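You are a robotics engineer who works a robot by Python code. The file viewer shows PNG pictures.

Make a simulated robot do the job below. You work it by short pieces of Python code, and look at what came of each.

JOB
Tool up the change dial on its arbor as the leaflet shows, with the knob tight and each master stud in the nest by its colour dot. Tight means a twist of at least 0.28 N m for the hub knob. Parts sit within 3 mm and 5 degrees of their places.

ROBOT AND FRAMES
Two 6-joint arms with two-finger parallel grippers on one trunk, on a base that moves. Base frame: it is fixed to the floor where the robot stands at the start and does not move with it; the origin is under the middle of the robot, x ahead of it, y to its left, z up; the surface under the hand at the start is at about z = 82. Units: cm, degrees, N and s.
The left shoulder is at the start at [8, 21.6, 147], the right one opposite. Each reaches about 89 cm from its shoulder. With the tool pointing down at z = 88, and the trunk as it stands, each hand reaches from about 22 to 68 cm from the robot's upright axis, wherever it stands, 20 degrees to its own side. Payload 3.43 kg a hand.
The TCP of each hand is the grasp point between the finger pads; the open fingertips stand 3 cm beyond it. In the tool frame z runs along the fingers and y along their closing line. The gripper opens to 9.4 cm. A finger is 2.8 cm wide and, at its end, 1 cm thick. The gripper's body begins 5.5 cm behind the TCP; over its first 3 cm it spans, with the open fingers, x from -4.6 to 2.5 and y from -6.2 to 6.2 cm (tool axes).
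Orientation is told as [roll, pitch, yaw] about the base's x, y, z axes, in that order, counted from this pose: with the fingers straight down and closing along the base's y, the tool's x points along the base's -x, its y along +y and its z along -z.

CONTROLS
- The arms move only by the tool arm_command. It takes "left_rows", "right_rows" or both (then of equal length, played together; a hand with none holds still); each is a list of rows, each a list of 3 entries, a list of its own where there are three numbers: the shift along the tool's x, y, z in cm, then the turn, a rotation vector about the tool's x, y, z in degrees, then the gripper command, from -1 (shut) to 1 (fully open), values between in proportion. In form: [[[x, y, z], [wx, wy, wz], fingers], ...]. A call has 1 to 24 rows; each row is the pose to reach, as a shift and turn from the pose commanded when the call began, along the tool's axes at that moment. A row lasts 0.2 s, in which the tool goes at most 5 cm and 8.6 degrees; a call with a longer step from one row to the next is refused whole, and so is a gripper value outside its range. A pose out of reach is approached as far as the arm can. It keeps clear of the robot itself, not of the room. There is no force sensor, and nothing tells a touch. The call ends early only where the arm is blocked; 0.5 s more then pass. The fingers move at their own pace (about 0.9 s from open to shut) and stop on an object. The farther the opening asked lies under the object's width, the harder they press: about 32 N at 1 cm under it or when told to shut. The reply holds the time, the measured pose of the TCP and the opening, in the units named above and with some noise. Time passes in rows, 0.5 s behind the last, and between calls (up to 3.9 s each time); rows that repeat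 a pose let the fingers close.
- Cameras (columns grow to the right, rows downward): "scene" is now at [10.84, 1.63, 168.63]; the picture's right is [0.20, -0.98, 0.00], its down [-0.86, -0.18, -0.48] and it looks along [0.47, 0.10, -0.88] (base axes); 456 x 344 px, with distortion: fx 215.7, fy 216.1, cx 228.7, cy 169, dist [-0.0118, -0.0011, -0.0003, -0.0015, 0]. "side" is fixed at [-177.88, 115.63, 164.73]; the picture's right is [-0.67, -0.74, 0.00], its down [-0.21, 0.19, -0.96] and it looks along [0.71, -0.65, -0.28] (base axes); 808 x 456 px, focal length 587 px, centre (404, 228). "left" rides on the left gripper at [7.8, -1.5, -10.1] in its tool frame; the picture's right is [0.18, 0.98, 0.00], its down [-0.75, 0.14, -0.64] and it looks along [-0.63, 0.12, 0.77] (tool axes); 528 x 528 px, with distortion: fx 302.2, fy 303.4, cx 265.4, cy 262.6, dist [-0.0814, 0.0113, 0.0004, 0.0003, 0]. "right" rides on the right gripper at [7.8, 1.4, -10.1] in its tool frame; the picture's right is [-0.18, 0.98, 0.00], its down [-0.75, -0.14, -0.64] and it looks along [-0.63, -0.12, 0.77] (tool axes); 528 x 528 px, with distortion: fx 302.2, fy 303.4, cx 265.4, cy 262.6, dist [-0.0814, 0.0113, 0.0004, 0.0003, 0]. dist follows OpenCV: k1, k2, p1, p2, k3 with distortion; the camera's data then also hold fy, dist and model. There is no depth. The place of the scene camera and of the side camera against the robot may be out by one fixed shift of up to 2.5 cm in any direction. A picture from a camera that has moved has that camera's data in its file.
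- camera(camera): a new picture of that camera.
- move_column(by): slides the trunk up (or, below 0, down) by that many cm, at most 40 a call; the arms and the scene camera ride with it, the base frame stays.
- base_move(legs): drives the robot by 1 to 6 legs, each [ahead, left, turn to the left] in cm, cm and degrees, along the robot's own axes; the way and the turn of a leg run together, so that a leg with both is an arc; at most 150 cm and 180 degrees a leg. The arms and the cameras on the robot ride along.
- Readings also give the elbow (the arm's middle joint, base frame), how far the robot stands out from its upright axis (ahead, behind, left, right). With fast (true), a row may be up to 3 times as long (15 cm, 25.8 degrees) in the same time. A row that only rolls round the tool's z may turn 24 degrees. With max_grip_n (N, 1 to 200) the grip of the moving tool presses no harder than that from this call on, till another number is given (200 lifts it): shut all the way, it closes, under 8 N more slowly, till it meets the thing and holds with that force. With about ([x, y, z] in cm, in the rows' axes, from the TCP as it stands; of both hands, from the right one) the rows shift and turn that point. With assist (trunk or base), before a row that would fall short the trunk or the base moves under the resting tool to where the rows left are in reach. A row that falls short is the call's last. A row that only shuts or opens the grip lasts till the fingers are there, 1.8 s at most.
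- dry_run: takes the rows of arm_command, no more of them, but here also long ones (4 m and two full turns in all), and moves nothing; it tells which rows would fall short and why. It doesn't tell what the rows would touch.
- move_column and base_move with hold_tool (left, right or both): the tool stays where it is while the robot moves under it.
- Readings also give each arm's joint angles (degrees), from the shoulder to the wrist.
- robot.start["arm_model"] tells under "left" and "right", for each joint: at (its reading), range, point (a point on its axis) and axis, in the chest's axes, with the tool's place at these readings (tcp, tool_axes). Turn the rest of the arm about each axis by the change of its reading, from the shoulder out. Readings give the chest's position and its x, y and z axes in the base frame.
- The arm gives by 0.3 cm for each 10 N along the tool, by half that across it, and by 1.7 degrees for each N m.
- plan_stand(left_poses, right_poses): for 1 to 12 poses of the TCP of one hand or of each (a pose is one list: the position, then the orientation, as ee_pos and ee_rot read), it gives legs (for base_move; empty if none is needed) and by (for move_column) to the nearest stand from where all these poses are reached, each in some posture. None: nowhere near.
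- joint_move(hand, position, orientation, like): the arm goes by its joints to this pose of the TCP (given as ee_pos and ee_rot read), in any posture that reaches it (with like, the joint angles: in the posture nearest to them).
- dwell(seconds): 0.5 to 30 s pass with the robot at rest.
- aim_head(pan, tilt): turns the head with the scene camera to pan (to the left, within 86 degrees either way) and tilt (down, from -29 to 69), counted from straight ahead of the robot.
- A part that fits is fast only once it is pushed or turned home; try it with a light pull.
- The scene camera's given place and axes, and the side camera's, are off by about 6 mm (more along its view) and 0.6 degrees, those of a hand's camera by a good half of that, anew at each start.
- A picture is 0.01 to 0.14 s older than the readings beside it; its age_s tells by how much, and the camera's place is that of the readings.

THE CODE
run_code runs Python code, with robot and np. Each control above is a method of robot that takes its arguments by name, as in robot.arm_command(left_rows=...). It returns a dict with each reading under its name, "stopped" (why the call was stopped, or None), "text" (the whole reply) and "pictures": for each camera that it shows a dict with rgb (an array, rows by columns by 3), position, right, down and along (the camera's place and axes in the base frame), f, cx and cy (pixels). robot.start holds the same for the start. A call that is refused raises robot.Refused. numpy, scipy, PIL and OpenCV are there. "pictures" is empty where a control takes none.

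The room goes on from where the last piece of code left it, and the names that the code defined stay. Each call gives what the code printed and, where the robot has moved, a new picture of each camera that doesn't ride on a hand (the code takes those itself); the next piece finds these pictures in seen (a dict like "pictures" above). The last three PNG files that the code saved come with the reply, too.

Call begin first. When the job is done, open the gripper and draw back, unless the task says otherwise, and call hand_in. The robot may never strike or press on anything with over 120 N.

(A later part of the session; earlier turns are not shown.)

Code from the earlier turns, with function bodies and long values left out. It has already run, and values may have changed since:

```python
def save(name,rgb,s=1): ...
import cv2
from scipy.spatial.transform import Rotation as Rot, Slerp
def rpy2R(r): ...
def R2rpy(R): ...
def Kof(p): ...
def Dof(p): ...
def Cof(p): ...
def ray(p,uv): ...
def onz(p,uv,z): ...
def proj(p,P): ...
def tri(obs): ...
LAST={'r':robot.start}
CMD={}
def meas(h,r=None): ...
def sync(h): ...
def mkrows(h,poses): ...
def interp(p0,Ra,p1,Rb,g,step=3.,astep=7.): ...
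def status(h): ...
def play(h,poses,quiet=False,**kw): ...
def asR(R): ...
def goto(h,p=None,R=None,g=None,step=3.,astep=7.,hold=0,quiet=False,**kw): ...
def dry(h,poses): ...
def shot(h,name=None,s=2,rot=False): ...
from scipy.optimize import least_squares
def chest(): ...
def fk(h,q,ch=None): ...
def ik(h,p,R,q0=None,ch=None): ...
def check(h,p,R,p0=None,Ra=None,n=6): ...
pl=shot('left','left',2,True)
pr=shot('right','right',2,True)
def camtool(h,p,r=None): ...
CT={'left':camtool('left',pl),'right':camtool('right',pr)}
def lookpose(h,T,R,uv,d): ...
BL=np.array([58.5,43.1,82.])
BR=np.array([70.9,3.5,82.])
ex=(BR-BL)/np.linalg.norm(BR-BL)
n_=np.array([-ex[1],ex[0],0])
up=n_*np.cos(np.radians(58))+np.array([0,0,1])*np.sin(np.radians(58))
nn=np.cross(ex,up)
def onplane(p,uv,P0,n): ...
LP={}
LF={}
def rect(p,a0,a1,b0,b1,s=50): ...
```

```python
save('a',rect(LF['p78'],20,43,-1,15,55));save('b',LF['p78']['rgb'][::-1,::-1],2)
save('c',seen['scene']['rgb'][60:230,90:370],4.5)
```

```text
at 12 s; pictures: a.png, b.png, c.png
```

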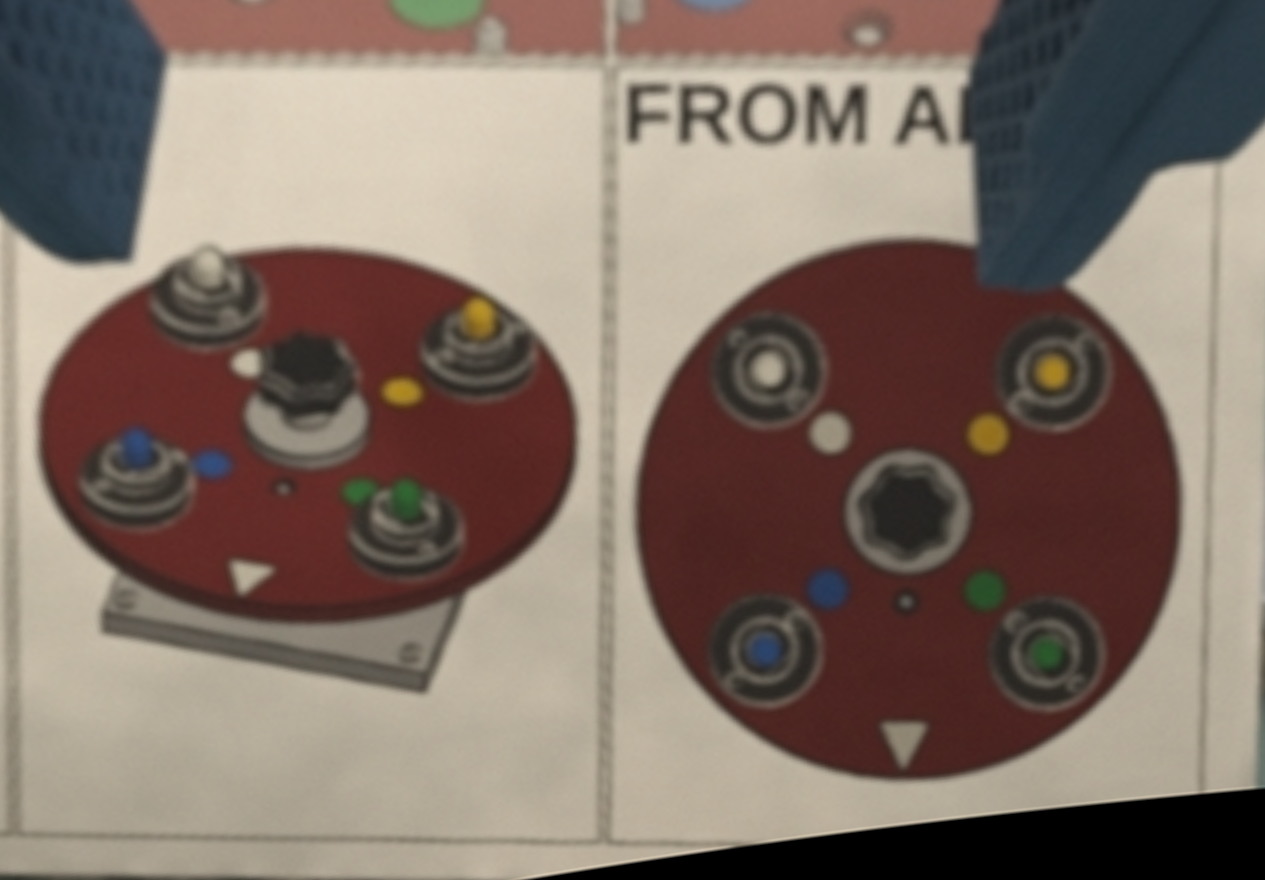

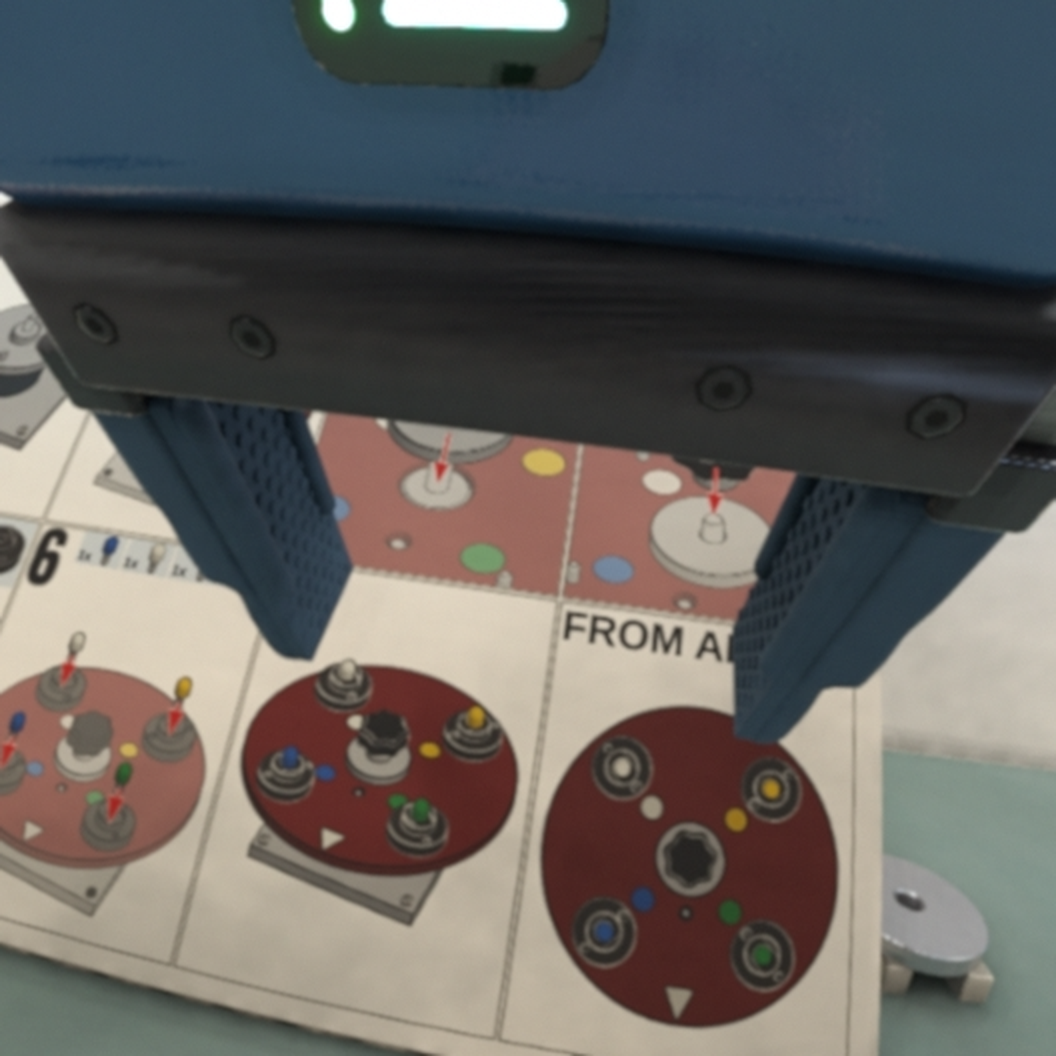

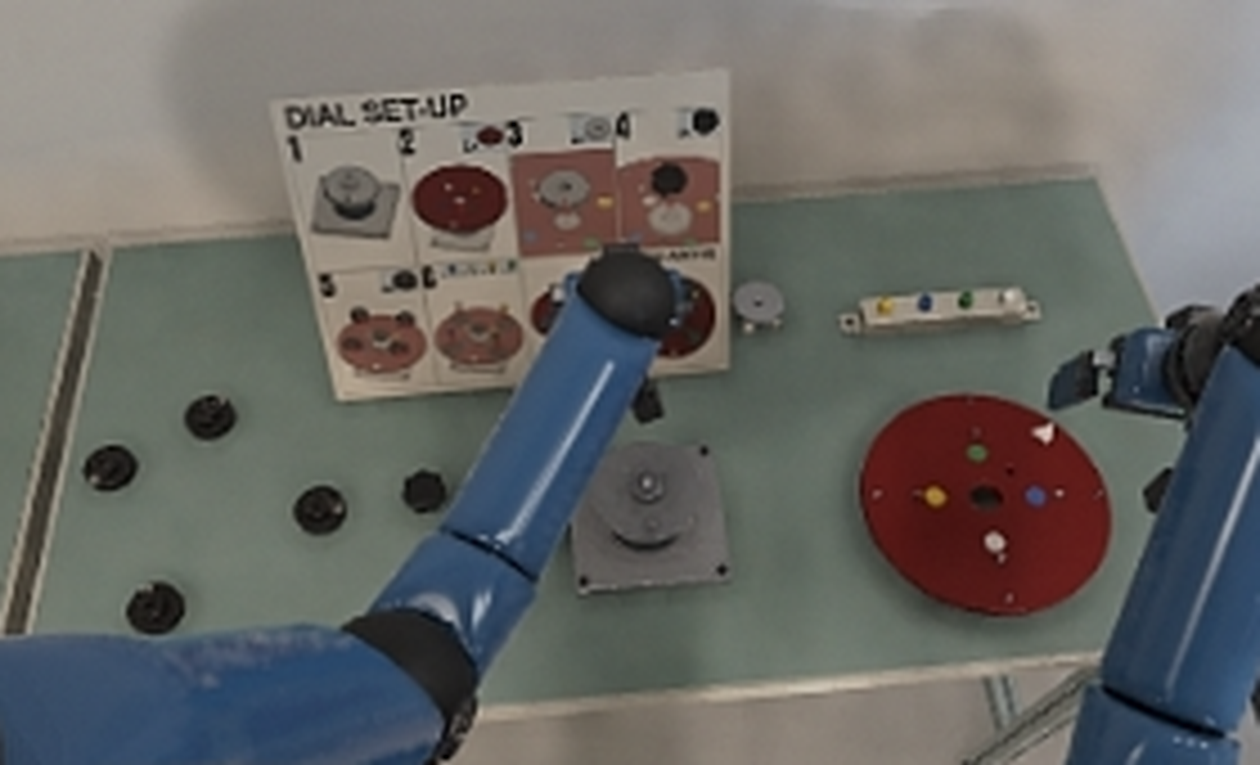

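```python
for i in range(5):
    r=robot.dwell(seconds=0.5);LAST['r']=r
    p=shot('left');q=shot('right')
    print(r['left_ee_pos'],r['left_ee_rot'],r['left_joint angles'],p['position'],p['along'],'|',r['right_ee_pos'],q['position'],r['chest position'],r['robot x, y, heading'])
print(r['text'])
print(CMD['left'][0],fk('left',r['left_joint angles'])[0])
```

```text
[65.69, 13.87, 97.5] [0.1, -39.8, 14.1] [-13.7, 17.2, 0.0, 79.2, -20.1, -61.6, 32.0] [ 53.87   9.31 100.37] [ 0.917  0.353 -0.185] | [55.92, -28.16, 107.76] [ 44.72 -26.59 113.79] [0.0, -0.04, 147.04] [0.19, -0.03, -0.2]
[65.66, 13.71, 97.57] [0.1, -39.8, 14.1] [-13.7, 17.3, 0.0, 79.2, -20.1, -61.6, 32.0] [ 53.97   9.43 100.34] [ 0.916  0.355 -0.185] | [55.94, -28.16, 107.75] [ 44.74 -26.59 113.78] [0.02, -0.05, 147.04] [0.19, -0.03, -0.2]
[65.66, 13.71, 97.56] [0.1, -39.8, 14.1] [-13.7, 17.3, 0.0, 79.2, -20.1, -61.6, 32.0] [ 53.96   9.44 100.34] [ 0.916  0.355 -0.185] | [55.94, -28.16, 107.76] [ 44.74 -26.59 113.79] [0.02, -0.05, 147.04] [0.19, -0.03, -0.2]
[65.65, 13.72, 97.57] [0.1, -39.8, 14.1] [-13.7, 17.2, 0.0, 79.2, -20.1, -61.6, 32.0] [ 53.96   9.44 100.34] [ 0.916  0.355 -0.185] | [55.93, -28.16, 107.76] [ 44.73 -26.59 113.79] [0.01, -0.04, 147.04] [0.19, -0.03, -0.2]
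[65.65, 13.72, 97.56] [0.1, -39.8, 14.1] [-13.7, 17.2, 0.0, 79.2, -20.1, -61.6, 32.0] [ 53.96   9.44 100.34] [ 0.916  0.355 -0.185] | [55.93, -28.16, 107.76] [ 44.73 -26.59 113.79] [0.01, -0.04, 147.04] [0.19, -0.03, -0.2]
time: 15.0
left_ee_pos: [65.65, 13.72, 97.56]
left_ee_rot: [0.1, -39.8, 14.1]
left_opening: 9.41
left_joint angles: [-13.7, 17.2, 0.0, 79.2, -20.1, -61.6, 32.0]
left_elbow: [21.87, 18.22, 113.65]
right_ee_pos: [55.93, -28.16, 107.76]
right_ee_rot: [0.2, -24.8, -0.1]
right_opening: 9.41
right_joint angles: [9.6, 12.1, 0.0, 110.8, 4.3, -98.4, -8.0]
right_elbow: [19.09, -23.5, 112.53]
trunk travel left (down, up): [-80.1, 3.9]
robot x, y, heading: [0.19, -0.03, -0.2]
stands out: [69.9, 33.2, 30.4, 34.3]
chest position: [0.01, -0.04, 147.04]
chest axes: [[1.0, 0.0, -0.0002], [0.0, 1.0, 0.0], [0.0002, 0.0, 1.0]]
head pan, tilt: [11.7, 61.5]
[65.788 13.697 97.753] [65.594 13.834 97.653]
at 15 s; pictures: scene, side
```

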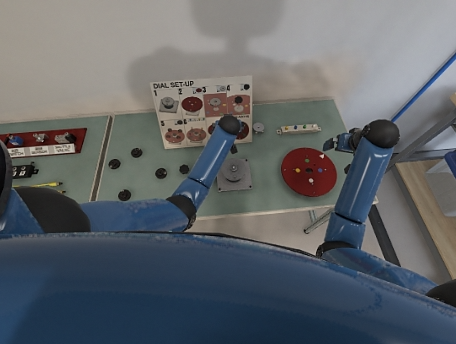

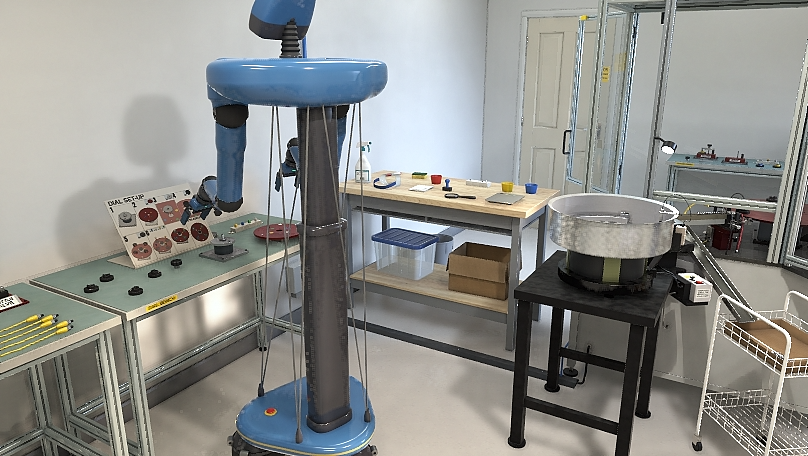

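```python
CT={'left':camtool('left',p),'right':camtool('right',q)}
print(CT)
def settle(t=1.0):
    LAST['r']=robot.dwell(seconds=t)
VIEWS=[]
def snap(h,name=None,s=2,t=1.0,rot=True):
    if t: settle(t)
    p=shot(h,name,s,rot)
    # tool pose derived from camera pose (finer than rounded rpy)
    c,M=CT[h]
    p['Rt']=Cof(p)@M.T; p['pt']=np.array(p['position'])-p['Rt']@c
    p['h']=h;p['ee']=meas(h);p['open']=LAST['r'][h+'_opening'];p['id']=len(VIEWS);VIEWS.append(p)
    return p
ARB=np.array([51.5,9.0,86.])
VL=[]
for rpy,uv,d in[([0,-10,0],(265,130),25),([0,-10,40],(265,130),25),([0,-10,-45],(265,130),25),([0,-35,0],(265,120),27),([20,-15,-20],(200,110),26),([-20,-15,0],(330,120),26)]:
    P=lookpose('left',ARB,rpy,uv,d);print(P,ik('left',P,rpy));VL.append((P,rpy))
```

```text
{'left': (array([  7.732,  -1.286, -10.063]), array([[ 0.185, -0.753, -0.631],
       [ 0.983,  0.141,  0.12 ],
       [-0.002, -0.642,  0.766]])), 'right': (array([  7.64 ,   1.586, -10.167]), array([[-0.183, -0.753, -0.632],
       [ 0.983, -0.141, -0.117],
       [-0.001, -0.643,  0.766]]))}
[49.885  8.978 99.856] (array([ -18.1,    9.2,    0. ,  102.3,   -3.2, -101.9,   17.2]), 0.0, 13.1)
[50.277  7.945 99.856] (array([ -21.8,   12.7,    0. ,   97.6,   -9.1, -105.3,   59. ]), 0.0, 9.7)
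[50.342 10.126 99.856] (array([ -12.5,    9.9,    0. ,  101.3,    5.5, -102.7,  -30.9]), 0.0, 12.3)
[43.086  9.004 99.693] (array([-28.1, -13.7,   0. , 120.3, -16.2, -75.5,  27.8]), 0.0, 26.7)
[ 48.557   9.703 101.36 ] (array([-26.5,   4.7,   0. , 107.8, -21.8, -99.2,   3.1]), 0.0, 15.8)
[ 49.694   9.478 101.433] (array([ -7.8,   4.2,   0. , 108.5,  17.9, -94.9,   9.5]), 0.0, 20.1)
at 15 s; pictures: none, as the robot has not moved
```

```python
CT={'left':(np.array([7.8,-1.5,-10.1]),CT['left'][1]),'right':(np.array([7.8,1.4,-10.1]),CT['right'][1])}
def snap(h,name=None,s=2,t=1.0,rot=True):
    if t: settle(t)
    p=shot(h,name,s,rot)
    c,M=CT[h]
    p['Rt']=Cof(p)@M.T; p['pt']=np.array(p['position'])-p['Rt']@c
    p['h']=h;p['ee']=meas(h);p['open']=LAST['r'][h+'_opening'];p['id']=len(VIEWS);p['cmd']=CMD[h];p['q']=LAST['r'][h+'_joint angles'];p['chest']=chest();p['fk']=fk(h,p['q'])
    VIEWS.append(p)
    return p
def cmp(p):
    c=p['cmd']
    f=lambda a:Rot.from_matrix(a@c[1].T).as_rotvec(degrees=True).round(2)
    print(p['id'],'cam',(p['pt']-c[0]).round(2),f(p['Rt']),'ee',(p['ee'][0]-c[0]).round(2),f(p['ee'][1]),'fk',(p['fk'][0]-c[0]).round(2),f(p['fk'][1]),'chest',p['chest'][0])
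def sheet(name,ps,cols=3,s=1.0,rows=(0,330),rot=True):
    ims=[np.asarray(p['rgb'])[rows[0]:rows[1]] for p in ps]
    if rot: ims=[i[::-1,::-1] for i in ims]
    while len(ims)%cols: ims.append(np.zeros_like(ims[0]))
    save(name,np.vstack([np.hstack(ims[i:i+cols]) for i in range(0,len(ims),cols)]),s)
goto('left',[56,12,101],[0,-25,5],quiet=True)
ps=[]
for P,rpy in VL:
    goto('left',P,rpy,quiet=True);p=snap('left');cmp(p);ps.append(p)
sheet('a',ps,2,1.3)
```

```text
0 cam [ 0.08 -0.1  -0.26] [-0.23  0.14 -0.08] ee [ 0.14 -0.07 -0.22] [ 0.   0.2 -0.1] fk [ 0.03 -0.1  -0.2 ] [-0.07  0.04 -0.03] chest [  0.01   0.06 146.96]
1 cam [ 0.02  0.04 -0.25] [-0.16  0.06 -0.05] ee [ 0.12 -0.13 -0.15] [-0.13  0.15  0.  ] fk [ 0.06  0.05 -0.1 ] [-0.1   0.08  0.05] chest [  0.02   0.06 146.96]
2 cam [-0.   -0.07 -0.11] [-0.23  0.06 -0.15] ee [ 0.08 -0.09 -0.03] [-0.21 -0.07 -0.02] fk [ 0.    0.04 -0.03] [-0.22 -0.03  0.01] chest [  0.02   0.05 146.96]
3 cam [ 0.    0.   -0.02] [ 0.09 -0.09  0.09] ee [ 0.11 -0.04  0.03] [ 0.16 -0.3   0.12] fk [ 0.05 -0.   -0.03] [ 0.14 -0.21  0.16] chest [  0.01   0.06 146.96]
4 cam [ 0.01 -0.1   0.08] [-0.19  0.08 -0.09] ee [ 0.1  -0.08 -0.03] [-0.15  0.16  0.05] fk [ 0.09 -0.07  0.06] [-0.1  -0.01  0.05] chest [  0.02   0.05 146.96]
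5 cam [ 0.01 -0.08  0.02] [-0.12 -0.23  0.12] ee [ 0.09 -0.06  0.16] [ 0.1  -0.3   0.23] fk [-0.03 -0.01  0.02] [ 0.05 -0.19  0.18] chest [  0.02   0.05 146.96]
at 33 s; pictures: scene, side, a.png
```

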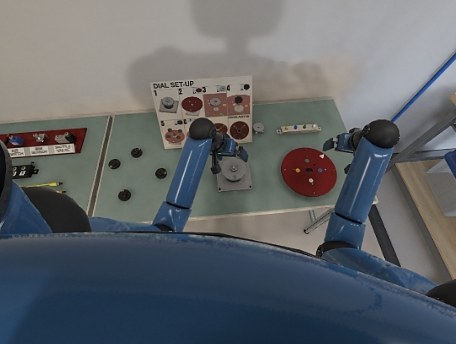

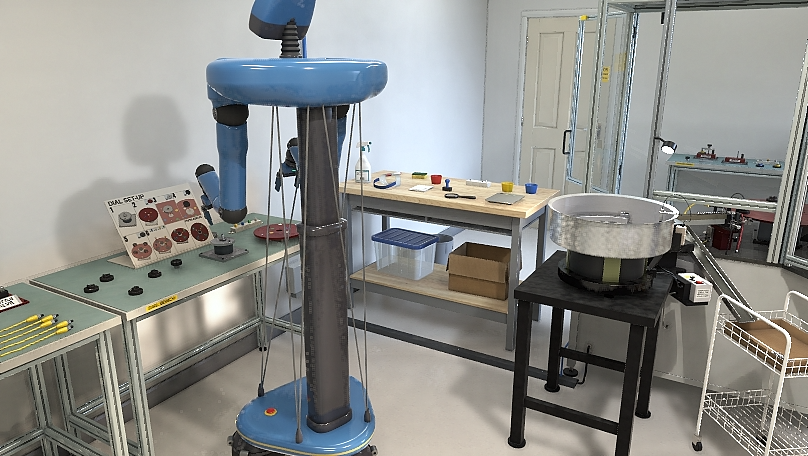

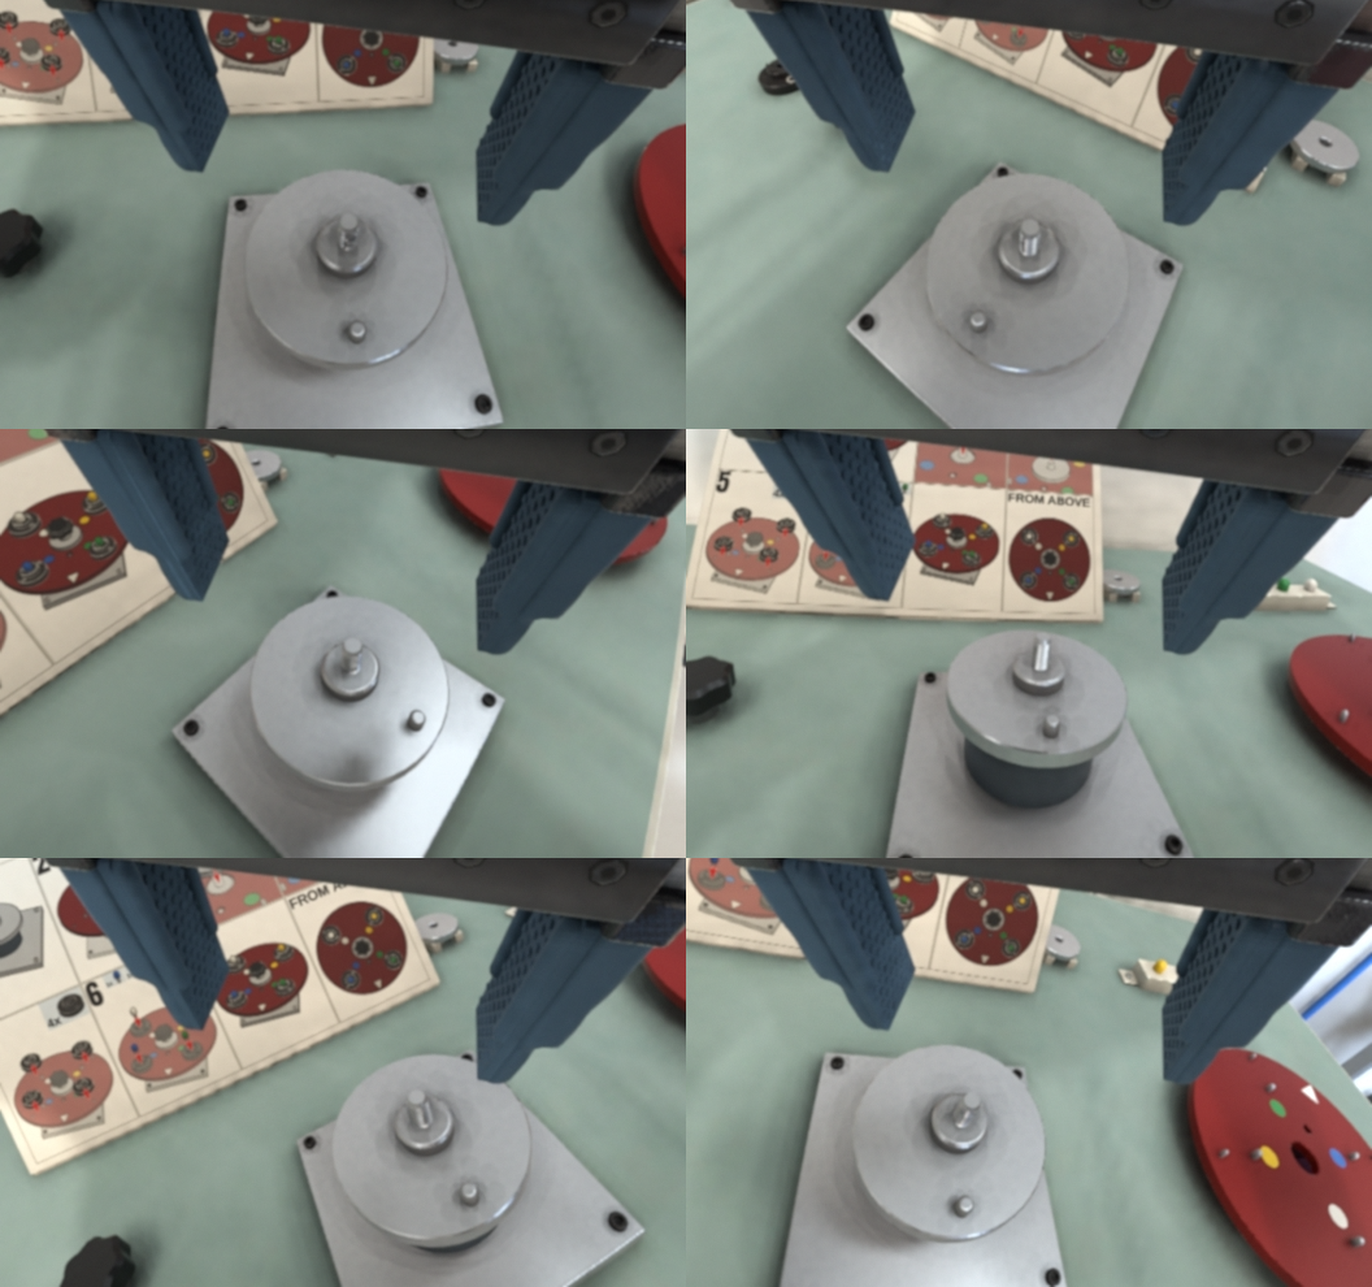

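```python
ps=[]
for rpy,uv,d in[([0,-8,-90],(265,130),24),([0,0,-130],(265,110),24),([0,-5,0],(300,120),22),([0,-8,85],(265,130),24),([0,0,125],(265,110),24)]:
    P=lookpose('left',ARB,rpy,uv,d);c=check('left',P,rpy);print(P,c)
    if c[2]>1 and c[1]<0.05:
        goto('left',P,rpy,quiet=True);p=snap('left');cmp(p);ps.append(p)
sheet('a',ps,2,1.3)
```

```text
[51.744  9.651 98.965] (array([ -11.7,   15.6,    0. ,   92.2,    8.2, -106. ,  -75.9]), 0, 9.0)
6 cam [-0.02 -0.11  0.02] [ 0.05 -0.03 -0.1 ] ee [-0.04 -0.07 -0.09] [ 0.   -0.2   0.03] fk [ 0.05 -0.05 -0.02] [ 0.   -0.21 -0.03] chest [  0.03   0.05 146.96]
[50.327  6.863 99.26 ] (array([ -19.2,   16. ,    0. ,   92.6,    0. , -108.6, -110.8]), 0, 6.4)
7 cam [-0.02 -0.17  0.07] [-0.02  0.1   0.23] ee [ 0.05 -0.06 -0.19] [-0.08  0.06  0.3 ] fk [-0.02 -0.04 -0.03] [-0.08  0.03  0.27] chest [  0.02   0.05 146.96]
[53.263  7.207 97.251] (array([-18.3,  17. ,   0. ,  87.3,  -1.6, -99.6,  18. ]), 0, 8.0)
8 cam [-0.08 -0.11 -0.08] [-0.02  0.02 -0.18] ee [ 0.04  0.09 -0.15] [ 0.   0.1 -0.3] fk [-0.07  0.12 -0.1 ] [ 0.09  0.14 -0.17] chest [  0.02   0.06 146.96]
[51.2    8.373 98.965] (array([ -20.5,   17.5,    0. ,   89.5,   -8.1, -109. ,  103. ]), 0, 6.0)
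9 cam [-0.02  0.04  0.02] [ 0.1   0.12 -0.12] ee [ 0.04 -0.01 -0.01] [0.12 0.19 0.03] fk [ 0.03  0.01 -0.02] [ 0.1   0.11 -0.06] chest [  0.02   0.05 146.96]
[49.74  10.686 99.26 ] (array([ -14.6,   13.4,    0. ,   96.2,    0. , -109.6,  139.6]), 0, 5.1)
10 cam [0.   0.05 0.03] [ 0.14 -0.12 -0.15] ee [ 0.11 -0.02  0.05] [ 0.06 -0.08 -0.  ] fk [ 0.1  -0.1   0.03] [-0.01 -0.09 -0.1 ] chest [  0.06   0.01 146.93]
at 52 s; pictures: scene, side, a.png
```

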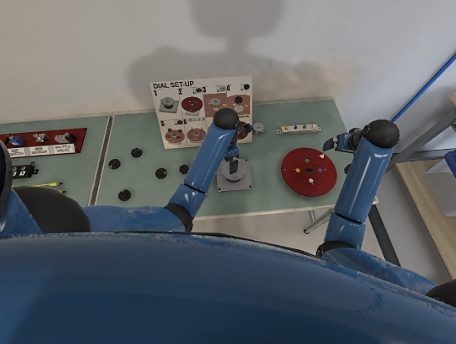

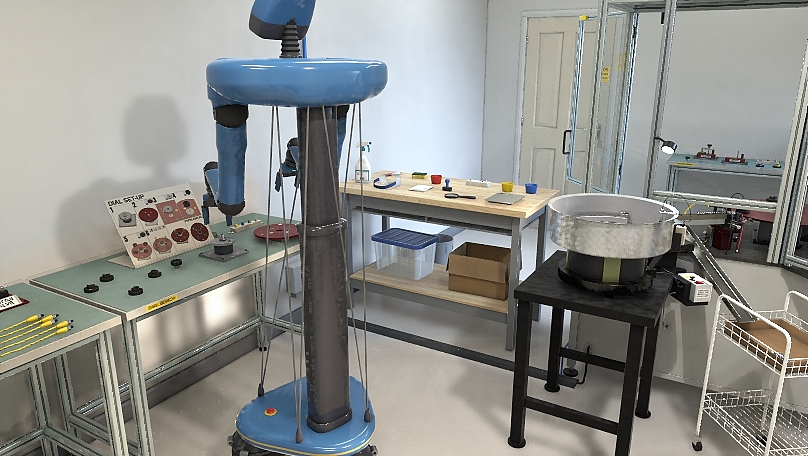

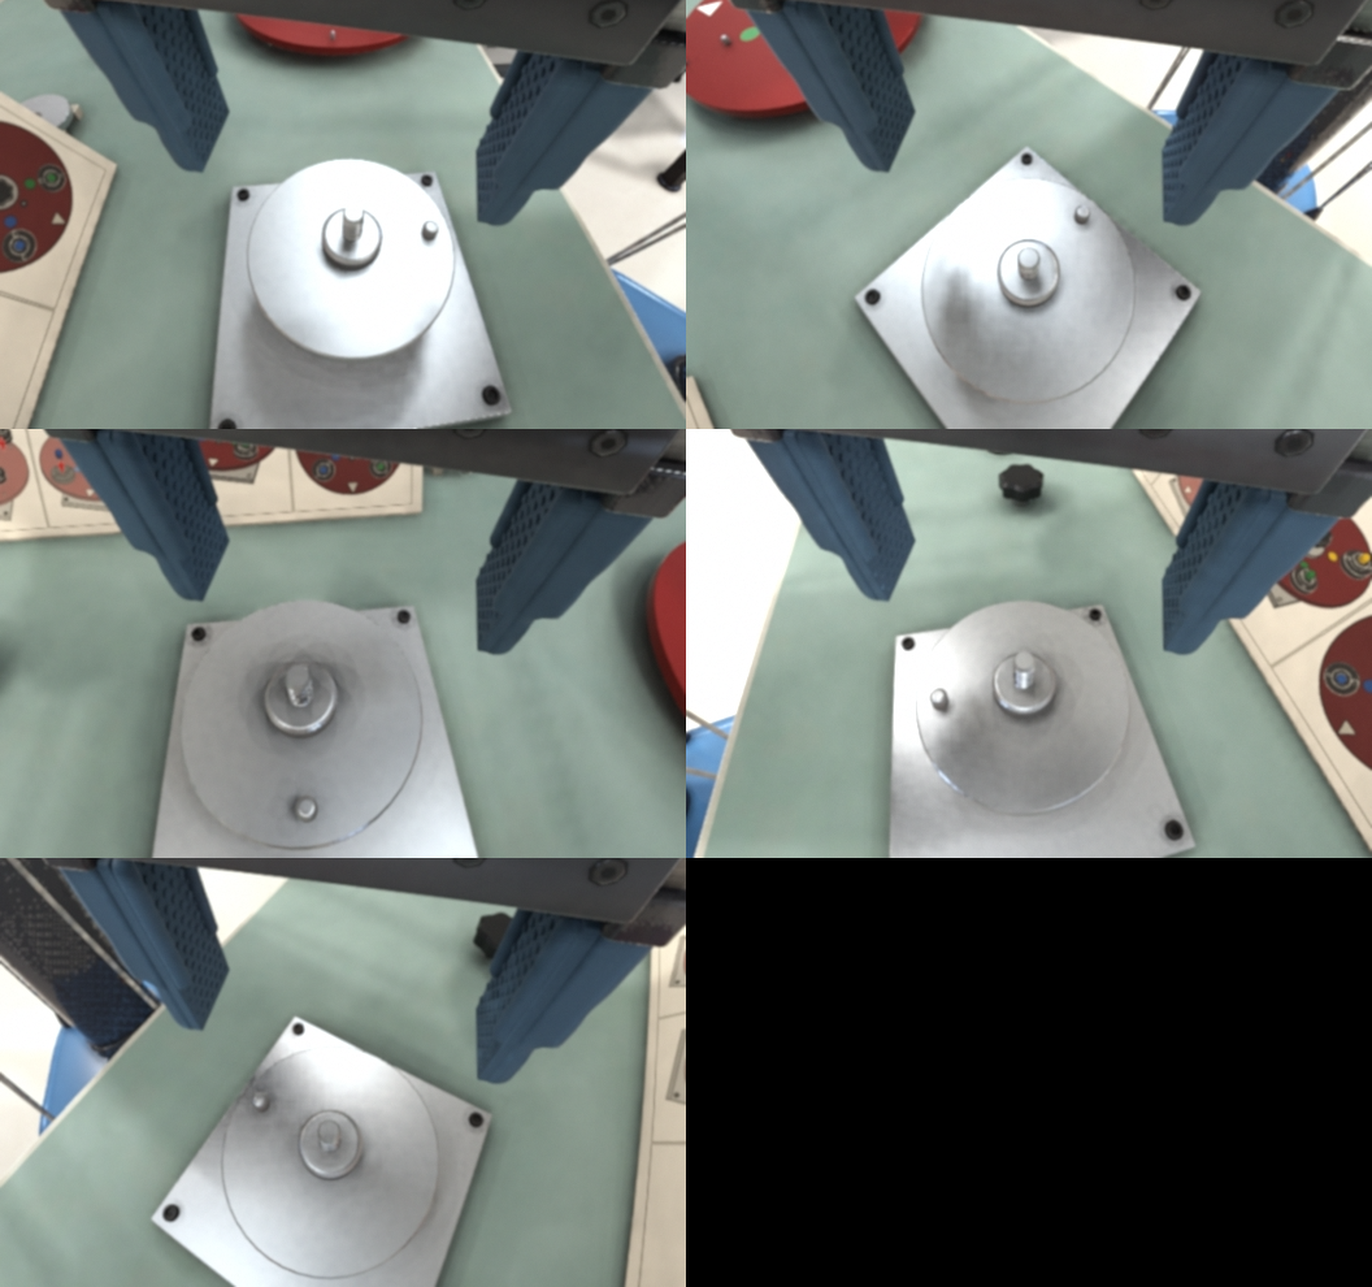

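```python
def gray(p): return cv2.cvtColor(np.asarray(p['rgb']).astype(np.uint8),cv2.COLOR_RGB2GRAY).astype(float)
def darkblob(p,uv,rad=12,sign=1,img=None):
    g=gray(p) if img is None else img
    u,v=int(round(uv[0])),int(round(uv[1]))
    if u<rad or v<rad or u>527-rad or v>527-rad: return None
    w=g[v-rad:v+rad+1,u-rad:u+rad+1]*sign
    w=cv2.resize(w,None,fx=4,fy=4,interpolation=cv2.INTER_CUBIC)
    c=w[w.shape[0]//4:-w.shape[0]//4,w.shape[1]//4:-w.shape[1]//4]
    lo=np.percentile(c,5);hi=np.percentile(w,65)
    m=(w<(lo+hi)/2).astype(np.uint8)
    n,lab,st,ce=cv2.connectedComponentsWithStats(m)
    best=None
    for i in range(1,n):
        x,y,ww,hh,a=st[i]
        if x==0 or y==0 or x+ww==m.shape[1] or y+hh==m.shape[0] or a<100: continue
        cs,_=cv2.findContours((lab==i).astype(np.uint8),cv2.RETR_EXTERNAL,cv2.CHAIN_APPROX_NONE)
        M=cv2.moments(cs[0]);cx,cy=M['m10']/M['m00'],M['m01']/M['m00']
        pt=np.array([(cx+.5)/4-.5+u-rad,(cy+.5)/4-.5+v-rad]);d=np.linalg.norm(pt-uv)
        if best is None or d<best[0]: best=(d,pt,M['m00']/16,hi-lo)
    return best and best[1:]
def unsheet(x,y,s=1.3,rows=330):
    x=(x/s)%528;y=(y/s)%rows
    return (527.5-x,rows-0.5-y)
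v=VIEWS[7]
S3=[onz(v,unsheet(*xy),83.2) for xy in[(1026,159),(872,297),(1183,292)]]
S4=S3[1]+S3[2]-S3[0];SC=np.array(S3+[S4]);print(SC)
OBS=[]
for v in VIEWS[:11]:
    for k,X in enumerate(SC):
        b=darkblob(v,proj(v,X),11)
        if b: 
            dep=np.linalg.norm(X-v['position']);print(v['id'],k,b[0].round(1),(b[0]-proj(v,X)).round(1),round(np.sqrt(b[1]/np.pi)*dep/302,3),round(b[2]))
            OBS.append((v['id'],k,b[0]))
```

```text
[[46.98   0.567 83.2  ]
 [60.032  4.494 83.2  ]
 [43.052 13.627 83.2  ]
 [56.104 17.554 83.2  ]]
6 0 [199.1 190.5] [-6.2 -2.1] 0.447 144
6 1 [340.2 179.4] [-6.3 -2.1] 0.425 117
7 0 [265.1 207. ] [-1.1 -0.2] 0.425 166
7 1 [383.8 100.7] [-0.9 -0.3] 0.534 163
7 2 [145.  104.4] [-0.5 -0.5] 0.526 135
at 52 s; pictures: none, as the robot has not moved
```

```python
V=VIEWS
A=tri([(V[7],unsheet(1026,159)),(V[6],unsheet(427,180)),(V[0],unsheet(484,404)),(V[2],unsheet(489,700))]);print(A)
B=tri([(V[7],unsheet(872,297)),(V[6],unsheet(243,194)),(V[0],unsheet(421,191)),(V[8],unsheet(404,616))]);print(B)
C=tri([(V[7],unsheet(1183,292)),(V[6],unsheet(491,395)),(V[9],unsheet(908,643))]);print(C)
D=tri([(V[0],unsheet(240,204)),(V[8],unsheet(198,633)),(V[9],unsheet(1095,614)),(V[2],unsheet(191,727))]);print(D)
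SC=np.array([A[0],B[0],C[0],D[0]])
OBS=[]
for v in VIEWS[:11]:
    for k,X in enumerate(SC):
        b=darkblob(v,proj(v,X),13)
        if b: 
            dep=np.linalg.norm(X-v['position']);print(v['id'],k,b[0].round(1),(b[0]-proj(v,X)).round(1),round(np.sqrt(b[1]/np.pi)*dep/302,3),round(b[2]))
            OBS.append((v['id'],k,b[0]))
```

```text
(array([46.282, -0.604, 81.366]), [array([-0.4,  2.7]), array([ 1.9, -0.5]), array([ 1.2, -1.4]), array([1. , 0.1])])
(array([60.362,  3.479, 81.124]), [array([-0.5,  3.9]), array([ 2. , -1.2]), array([ 0.5, -1.3]), array([0.7, 1.3])])
(array([42.122, 13.464, 81.31 ]), [array([0.1, 2.5]), array([ 2.2, -2. ]), array([0.4, 0.4])])
(array([55.974, 17.348, 81.609]), [array([ 0.7, -0.6]), array([-1.9,  1.7]), array([ 1.5, -0.1]), array([1. , 0.1])])
0 0 [155.5  18.6] [-0.9  1.3] 0.669 142
0 1 [203.4 181.6] [-0.8  0.3] 0.488 113
0 3 [342.2 171.6] [-1.4 -0.4] 0.474 100
1 1 [157.4 124. ] [-0.1  0.2] 0.54 119
1 2 [388.4  81.4] [-3.5 -1.3] 0.589 126
1 3 [283.9 197.2] [-1.5 -0.3] 0.409 112
2 0 [151.3 120.9] [-1.  -0.3] 0.547 173
2 1 [272.  202.5] [-1.8  1.3] 0.364 123
2 3 [380.3  99.4] [-1.3 -1. ] 0.568 110
3 3 [339.4 138. ] [-3.5  3.7] 0.484 114
4 0 [52.2 49.6] [1.4 0.7] 0.718 139
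4 1 [167.6 176.3] [-0.7  2. ] 0.369 113
4 3 [288.9 110.4] [-1.4 -0.4] 0.504 114
5 1 [271.8 163.8] [-3.8  0.7] 0.365 124
5 3 [411.1 171.5] [-3.3 -1.7] 0.518 120
6 0 [199.1 190.5] [-1.9 -0.1] 0.485 156
6 1 [340.2 179.4] [-2.3  0.3] 0.474 138
6 2 [149.3  24.9] [-2.7  1.2] 0.681 128
7 0 [265.1 207. ] [-0.7 -2.9] 0.448 153
7 1 [383.8 100.7] [-0.4 -4.2] 0.582 166
7 2 [145.  104.4] [-0.7 -3. ] 0.565 131
8 1 [216.8 184.9] [-0.6 -2.1] 0.486 114
8 3 [374.4 171.5] [ 1.1 -2.7] 0.508 110
9 1 [151.9  20.8] [-0.5  1.1] 0.669 129
9 2 [356.4 164.3] [-1. -1.] 0.495 206
9 3 [212.6 186.4] [-2.1 -0.7] 0.469 123
10 0 [395.6  56.4] [-1.3 -5.2] 0.629 179
10 2 [297.9 197.8] [-0.6 -4. ] 0.435 169
10 3 [161.1 127.9] [-3.9 -5.1] 0.545 121
at 52 s; pictures: none, as the robot has not moved
```

```python
def avgpose(v):
    # fuse camera-derived, ee reading and fk
    p=(v['pt']+v['ee'][0]+v['fk'][0])/3
    R=Rot.from_matrix([v['Rt'],v['ee'][1],v['fk'][1]]).mean().as_matrix()
    return p,R
HE={'left':np.zeros(6),'right':np.zeros(6)}
def mkcam(v,he=None,dp=None,pose=None):
    h=v['h'];he=HE[h] if he is None else he
    p,R=pose or avgpose(v)
    if dp is not None: p=p+dp[:3];R=Rot.from_rotvec(np.radians(dp[3:])).as_matrix()@R
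    c,M=CT[h]
    Mc=R@M@Rot.from_rotvec(np.radians(he[3:])).as_matrix()
    o=dict(v);o.update(position=p+R@(c+he[:3]),right=Mc[:,0],down=Mc[:,1],along=Mc[:,2],tp=p,tR=R)
    return o
def fproj(p,P):
    Q=(np.atleast_2d(P)-p['position'])@np.array([p['right'],p['down'],p['along']]).T
    x=Q[:,0]/Q[:,2];y=Q[:,1]/Q[:,2];r2=x*x+y*y;k1,k2,p1,p2,k3=p['dist'];f=1+k1*r2+k2*r2*r2
    return np.c_[p['f']*(x*f+2*p1*x*y+p2*(r2+2*x*x))+p['cx'],p['fy']*(y*f+p1*(r2+2*y*y)+2*p2*x*y)+p['cy']]
def BA(obs,X0,src=avgpose,sp=0.05,sa=0.07,spx=0.3,free=('left','right'),verbose=True):
    ids=sorted({o[0] for o in obs});X0=np.array(X0,float);nX=X0.size
    base={i:src(VIEWS[i]) for i in ids}
    grp={i:([o[1] for o in obs if o[0]==i],np.array([o[2] for o in obs if o[0]==i])) for i in ids}
    def un(x): return {'left':x[:6],'right':x[6:12]},x[12:12+nX].reshape(-1,3),x[12+nX:].reshape(-1,6)
    def f(x,px=False):
        he,X,dp=un(x);r=[]
        for j,i in enumerate(ids):
            c=mkcam(VIEWS[i],he[VIEWS[i]['h']],dp[j],base[i]);r.append(((fproj(c,X[grp[i][0]])-grp[i][1])/spx).ravel())
        if px: return r
        for h in he: r.append(he[h]/np.array([.35]*3+[.4]*3) if h in free else (he[h]-HE[h])*1000)
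        r.append((dp/np.array([sp]*3+[sa]*3)).ravel())
        return np.concatenate(r)
    s=least_squares(f,np.r_[HE['left'],HE['right'],X0.ravel(),np.zeros(6*len(ids))],loss='soft_l1',f_scale=2)
    he,X,dp=un(s.x);sd=np.sqrt(np.diag(np.linalg.pinv(s.jac.T@s.jac)))
    if verbose:
        print('cost',round(s.cost,1),'px rms',(np.sqrt(np.mean(np.concatenate(f(s.x,True))**2))*spx).round(2),'dp rms',np.sqrt((dp**2).mean(0)))
        for k,h in enumerate(he):
            if h in free: print(h,he[h],'+-',sd[6*k:6*k+6])
    return he,X,dict(zip(ids,dp))
for nm,src in dict(avg=avgpose,cam=lambda v:(v['pt'],v['Rt']),ee=lambda v:v['ee'],fk=lambda v:v['fk'],cmd=lambda v:v['cmd']).items():
    print(nm);he,X,dp=BA([o for o in OBS if (o[0],o[1]) not in[(2,1),(4,1),(5,1),(1,3)]],SC,src,free=('left',));print(X.ravel())
```

```text
avg
cost 8.0 px rms 0.07 dp rms [0.019 0.016 0.019 0.01  0.012 0.01 ]
left [-0.971  0.254  0.486  0.193  0.139 -0.153] +- [0.092 0.107 0.185 0.169 0.251 0.231]
[46.832  0.289 83.426 59.479  4.078 83.366 43.022 12.899 83.403 55.673 16.723 83.376]
cam
cost 13.5 px rms 0.11 dp rms [0.031 0.028 0.034 0.017 0.017 0.017]
left [-0.838  0.283  0.281  0.251  0.038 -0.067] +- [0.095 0.111 0.183 0.172 0.253 0.231]
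[46.683  0.142 83.18  59.583  3.949 83.082 42.833 12.99  83.134 55.719 16.825 83.122]
ee
cost 18.5 px rms 0.11 dp rms [0.029 0.047 0.04  0.021 0.019 0.011]
left [-1.009  0.224  0.568  0.153  0.415 -0.464] +- [0.093 0.112 0.19  0.171 0.271 0.252]
[46.969  0.318 83.515 59.488  4.177 83.449 43.083 12.801 83.491 55.612 16.693 83.498]
fk
cost 9.5 px rms 0.08 dp rms [0.023 0.021 0.015 0.011 0.014 0.012]
left [-1.054  0.24   0.607  0.154 -0.012  0.079] +- [0.092 0.106 0.188 0.169 0.248 0.228]
[46.841  0.406 83.581 59.368  4.112 83.563 43.146 12.913 83.585 55.686 16.655 83.508]
cmd
cost 19.0 px rms 0.13 dp rms [0.035 0.036 0.045 0.022 0.024 0.029]
left [-0.905  0.239  0.308  0.152 -0.002  0.053] +- [0.096 0.111 0.186 0.171 0.255 0.237]
[46.719  0.25  83.321 59.552  4.026 83.319 42.919 13.048 83.278 55.739 16.842 83.293]
at 52 s; pictures: none, as the robot has not moved
```

```python
he,X,dp=BA([o for o in OBS if (o[0],o[1]) not in[(2,1),(4,1),(5,1),(1,3)]],SC,avgpose,free=('left',));HE['left']=he['left'];SC=X
print(check('left',[50,20,99],[0,-8,40]))
goto('left',[50,18,99],[0,-8,40],quiet=True)
KN=np.array([49,29.5,84.])
ps=[]
for T,rpy,uv,d in[(KN,[0,-5,10],(265,130),19),(KN,[0,-38,10],(265,150),19),([45,40,83],[0,-5,10],(265,130),19),([45,40,83],[0,-38,10],(265,150),19)]:
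    P=lookpose('left',T,rpy,uv,d);c=check('left',P,rpy);print(P,c)
    if c[2]>1 and c[1]<0.05:
        goto('left',P,rpy,quiet=True);p=snap('left');cmp(p);ps.append(p)
sheet('a',ps,2,1.3)
def crop(p,uv,r=50,s=5,rot=True):
    u,v=int(round(uv[0])),int(round(uv[1]))
    im=cv2.copyMakeBorder(np.asarray(p['rgb']).astype(np.uint8),r+200,r+200,r+200,r+200,cv2.BORDER_CONSTANT)[v+200:v+2*r+200,u+200:u+2*r+200]
    im=cv2.resize(im,None,fx=s,fy=s,interpolation=cv2.INTER_CUBIC)
    return im[::-1,::-1].copy() if rot else im
def gam(im,g=0.55): return (255*(im/255.)**g).astype(np.uint8)
ims=[gam(crop(p,(265,130 if i%2==0 else 150),60,5)) for i,p in enumerate(ps)]
save('b',np.vstack([np.hstack(ims[:2]),np.hstack(ims[2:])]))
```

```text
cost 8.0 px rms 0.07 dp rms [0.019 0.016 0.019 0.01  0.012 0.01 ]
left [-0.971  0.254  0.486  0.193  0.139 -0.153] +- [0.092 0.107 0.185 0.169 0.251 0.231]
(array([  -4.9,    8.3,    0. ,  102.2,   -5.8, -104.8,   43.1]), 0, 5.2)
[50.709 30.315 92.322] (array([ 11.6,   9.8,   0. ,  88.4,   0.1, -93.2,  -1.6]), 0, 12.2)
11 cam [-0.    0.11 -0.  ] [-0.06  0.18  0.08] ee [ 0.14  0.07 -0.13] [-0.03  0.2   0.1 ] fk [ 0.1  -0.01  0.01] [0.01 0.1  0.09] chest [  0.02   0.01 146.96]
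[45.409 29.189 91.092] (array([ 12.3, -15.6,   0. , 105.3,   1.8, -51.8,  -2.9]), 0, 27.0)
12 cam [-0.03  0.02  0.  ] [ 0.03  0.15 -0.03] ee [-0.01  0.04  0.02] [0.14 0.13 0.12] fk [ 0.03 -0.08 -0.02] [0.09 0.09 0.06] chest [  0.09  -0.02 146.94]
[46.709 40.815 91.322] (array([ 27.2,   9.3,   0. ,  87.2,   1.5, -91.8, -17.1]), 0, 23.2)
13 cam [-0.14 -0.   -0.12] [-0.13 -0.1  -0.32] ee [ 0.07 -0.11 -0.1 ] [ 0.1   0.02 -0.09] fk [ 0.01 -0.1  -0.04] [ 0.04 -0.12 -0.11] chest [  0.08  -0.02 146.94]
[41.409 39.689 90.092] (array([ 37.3, -14.2,   0. , 102.4,  20.2, -55.2, -34. ]), 0, 28.1)
14 cam [ 0.05 -0.04 -0.07] [-0.07 -0.05 -0.04] ee [ 0.04 -0.11 -0.16] [-0.  -0.   0.2] fk [-0.04  0.01  0.06] [ 0.04 -0.09  0.04] chest [ -0.09   0.14 147.01]
at 65 s; pictures: scene, side, a.png, b.png
```

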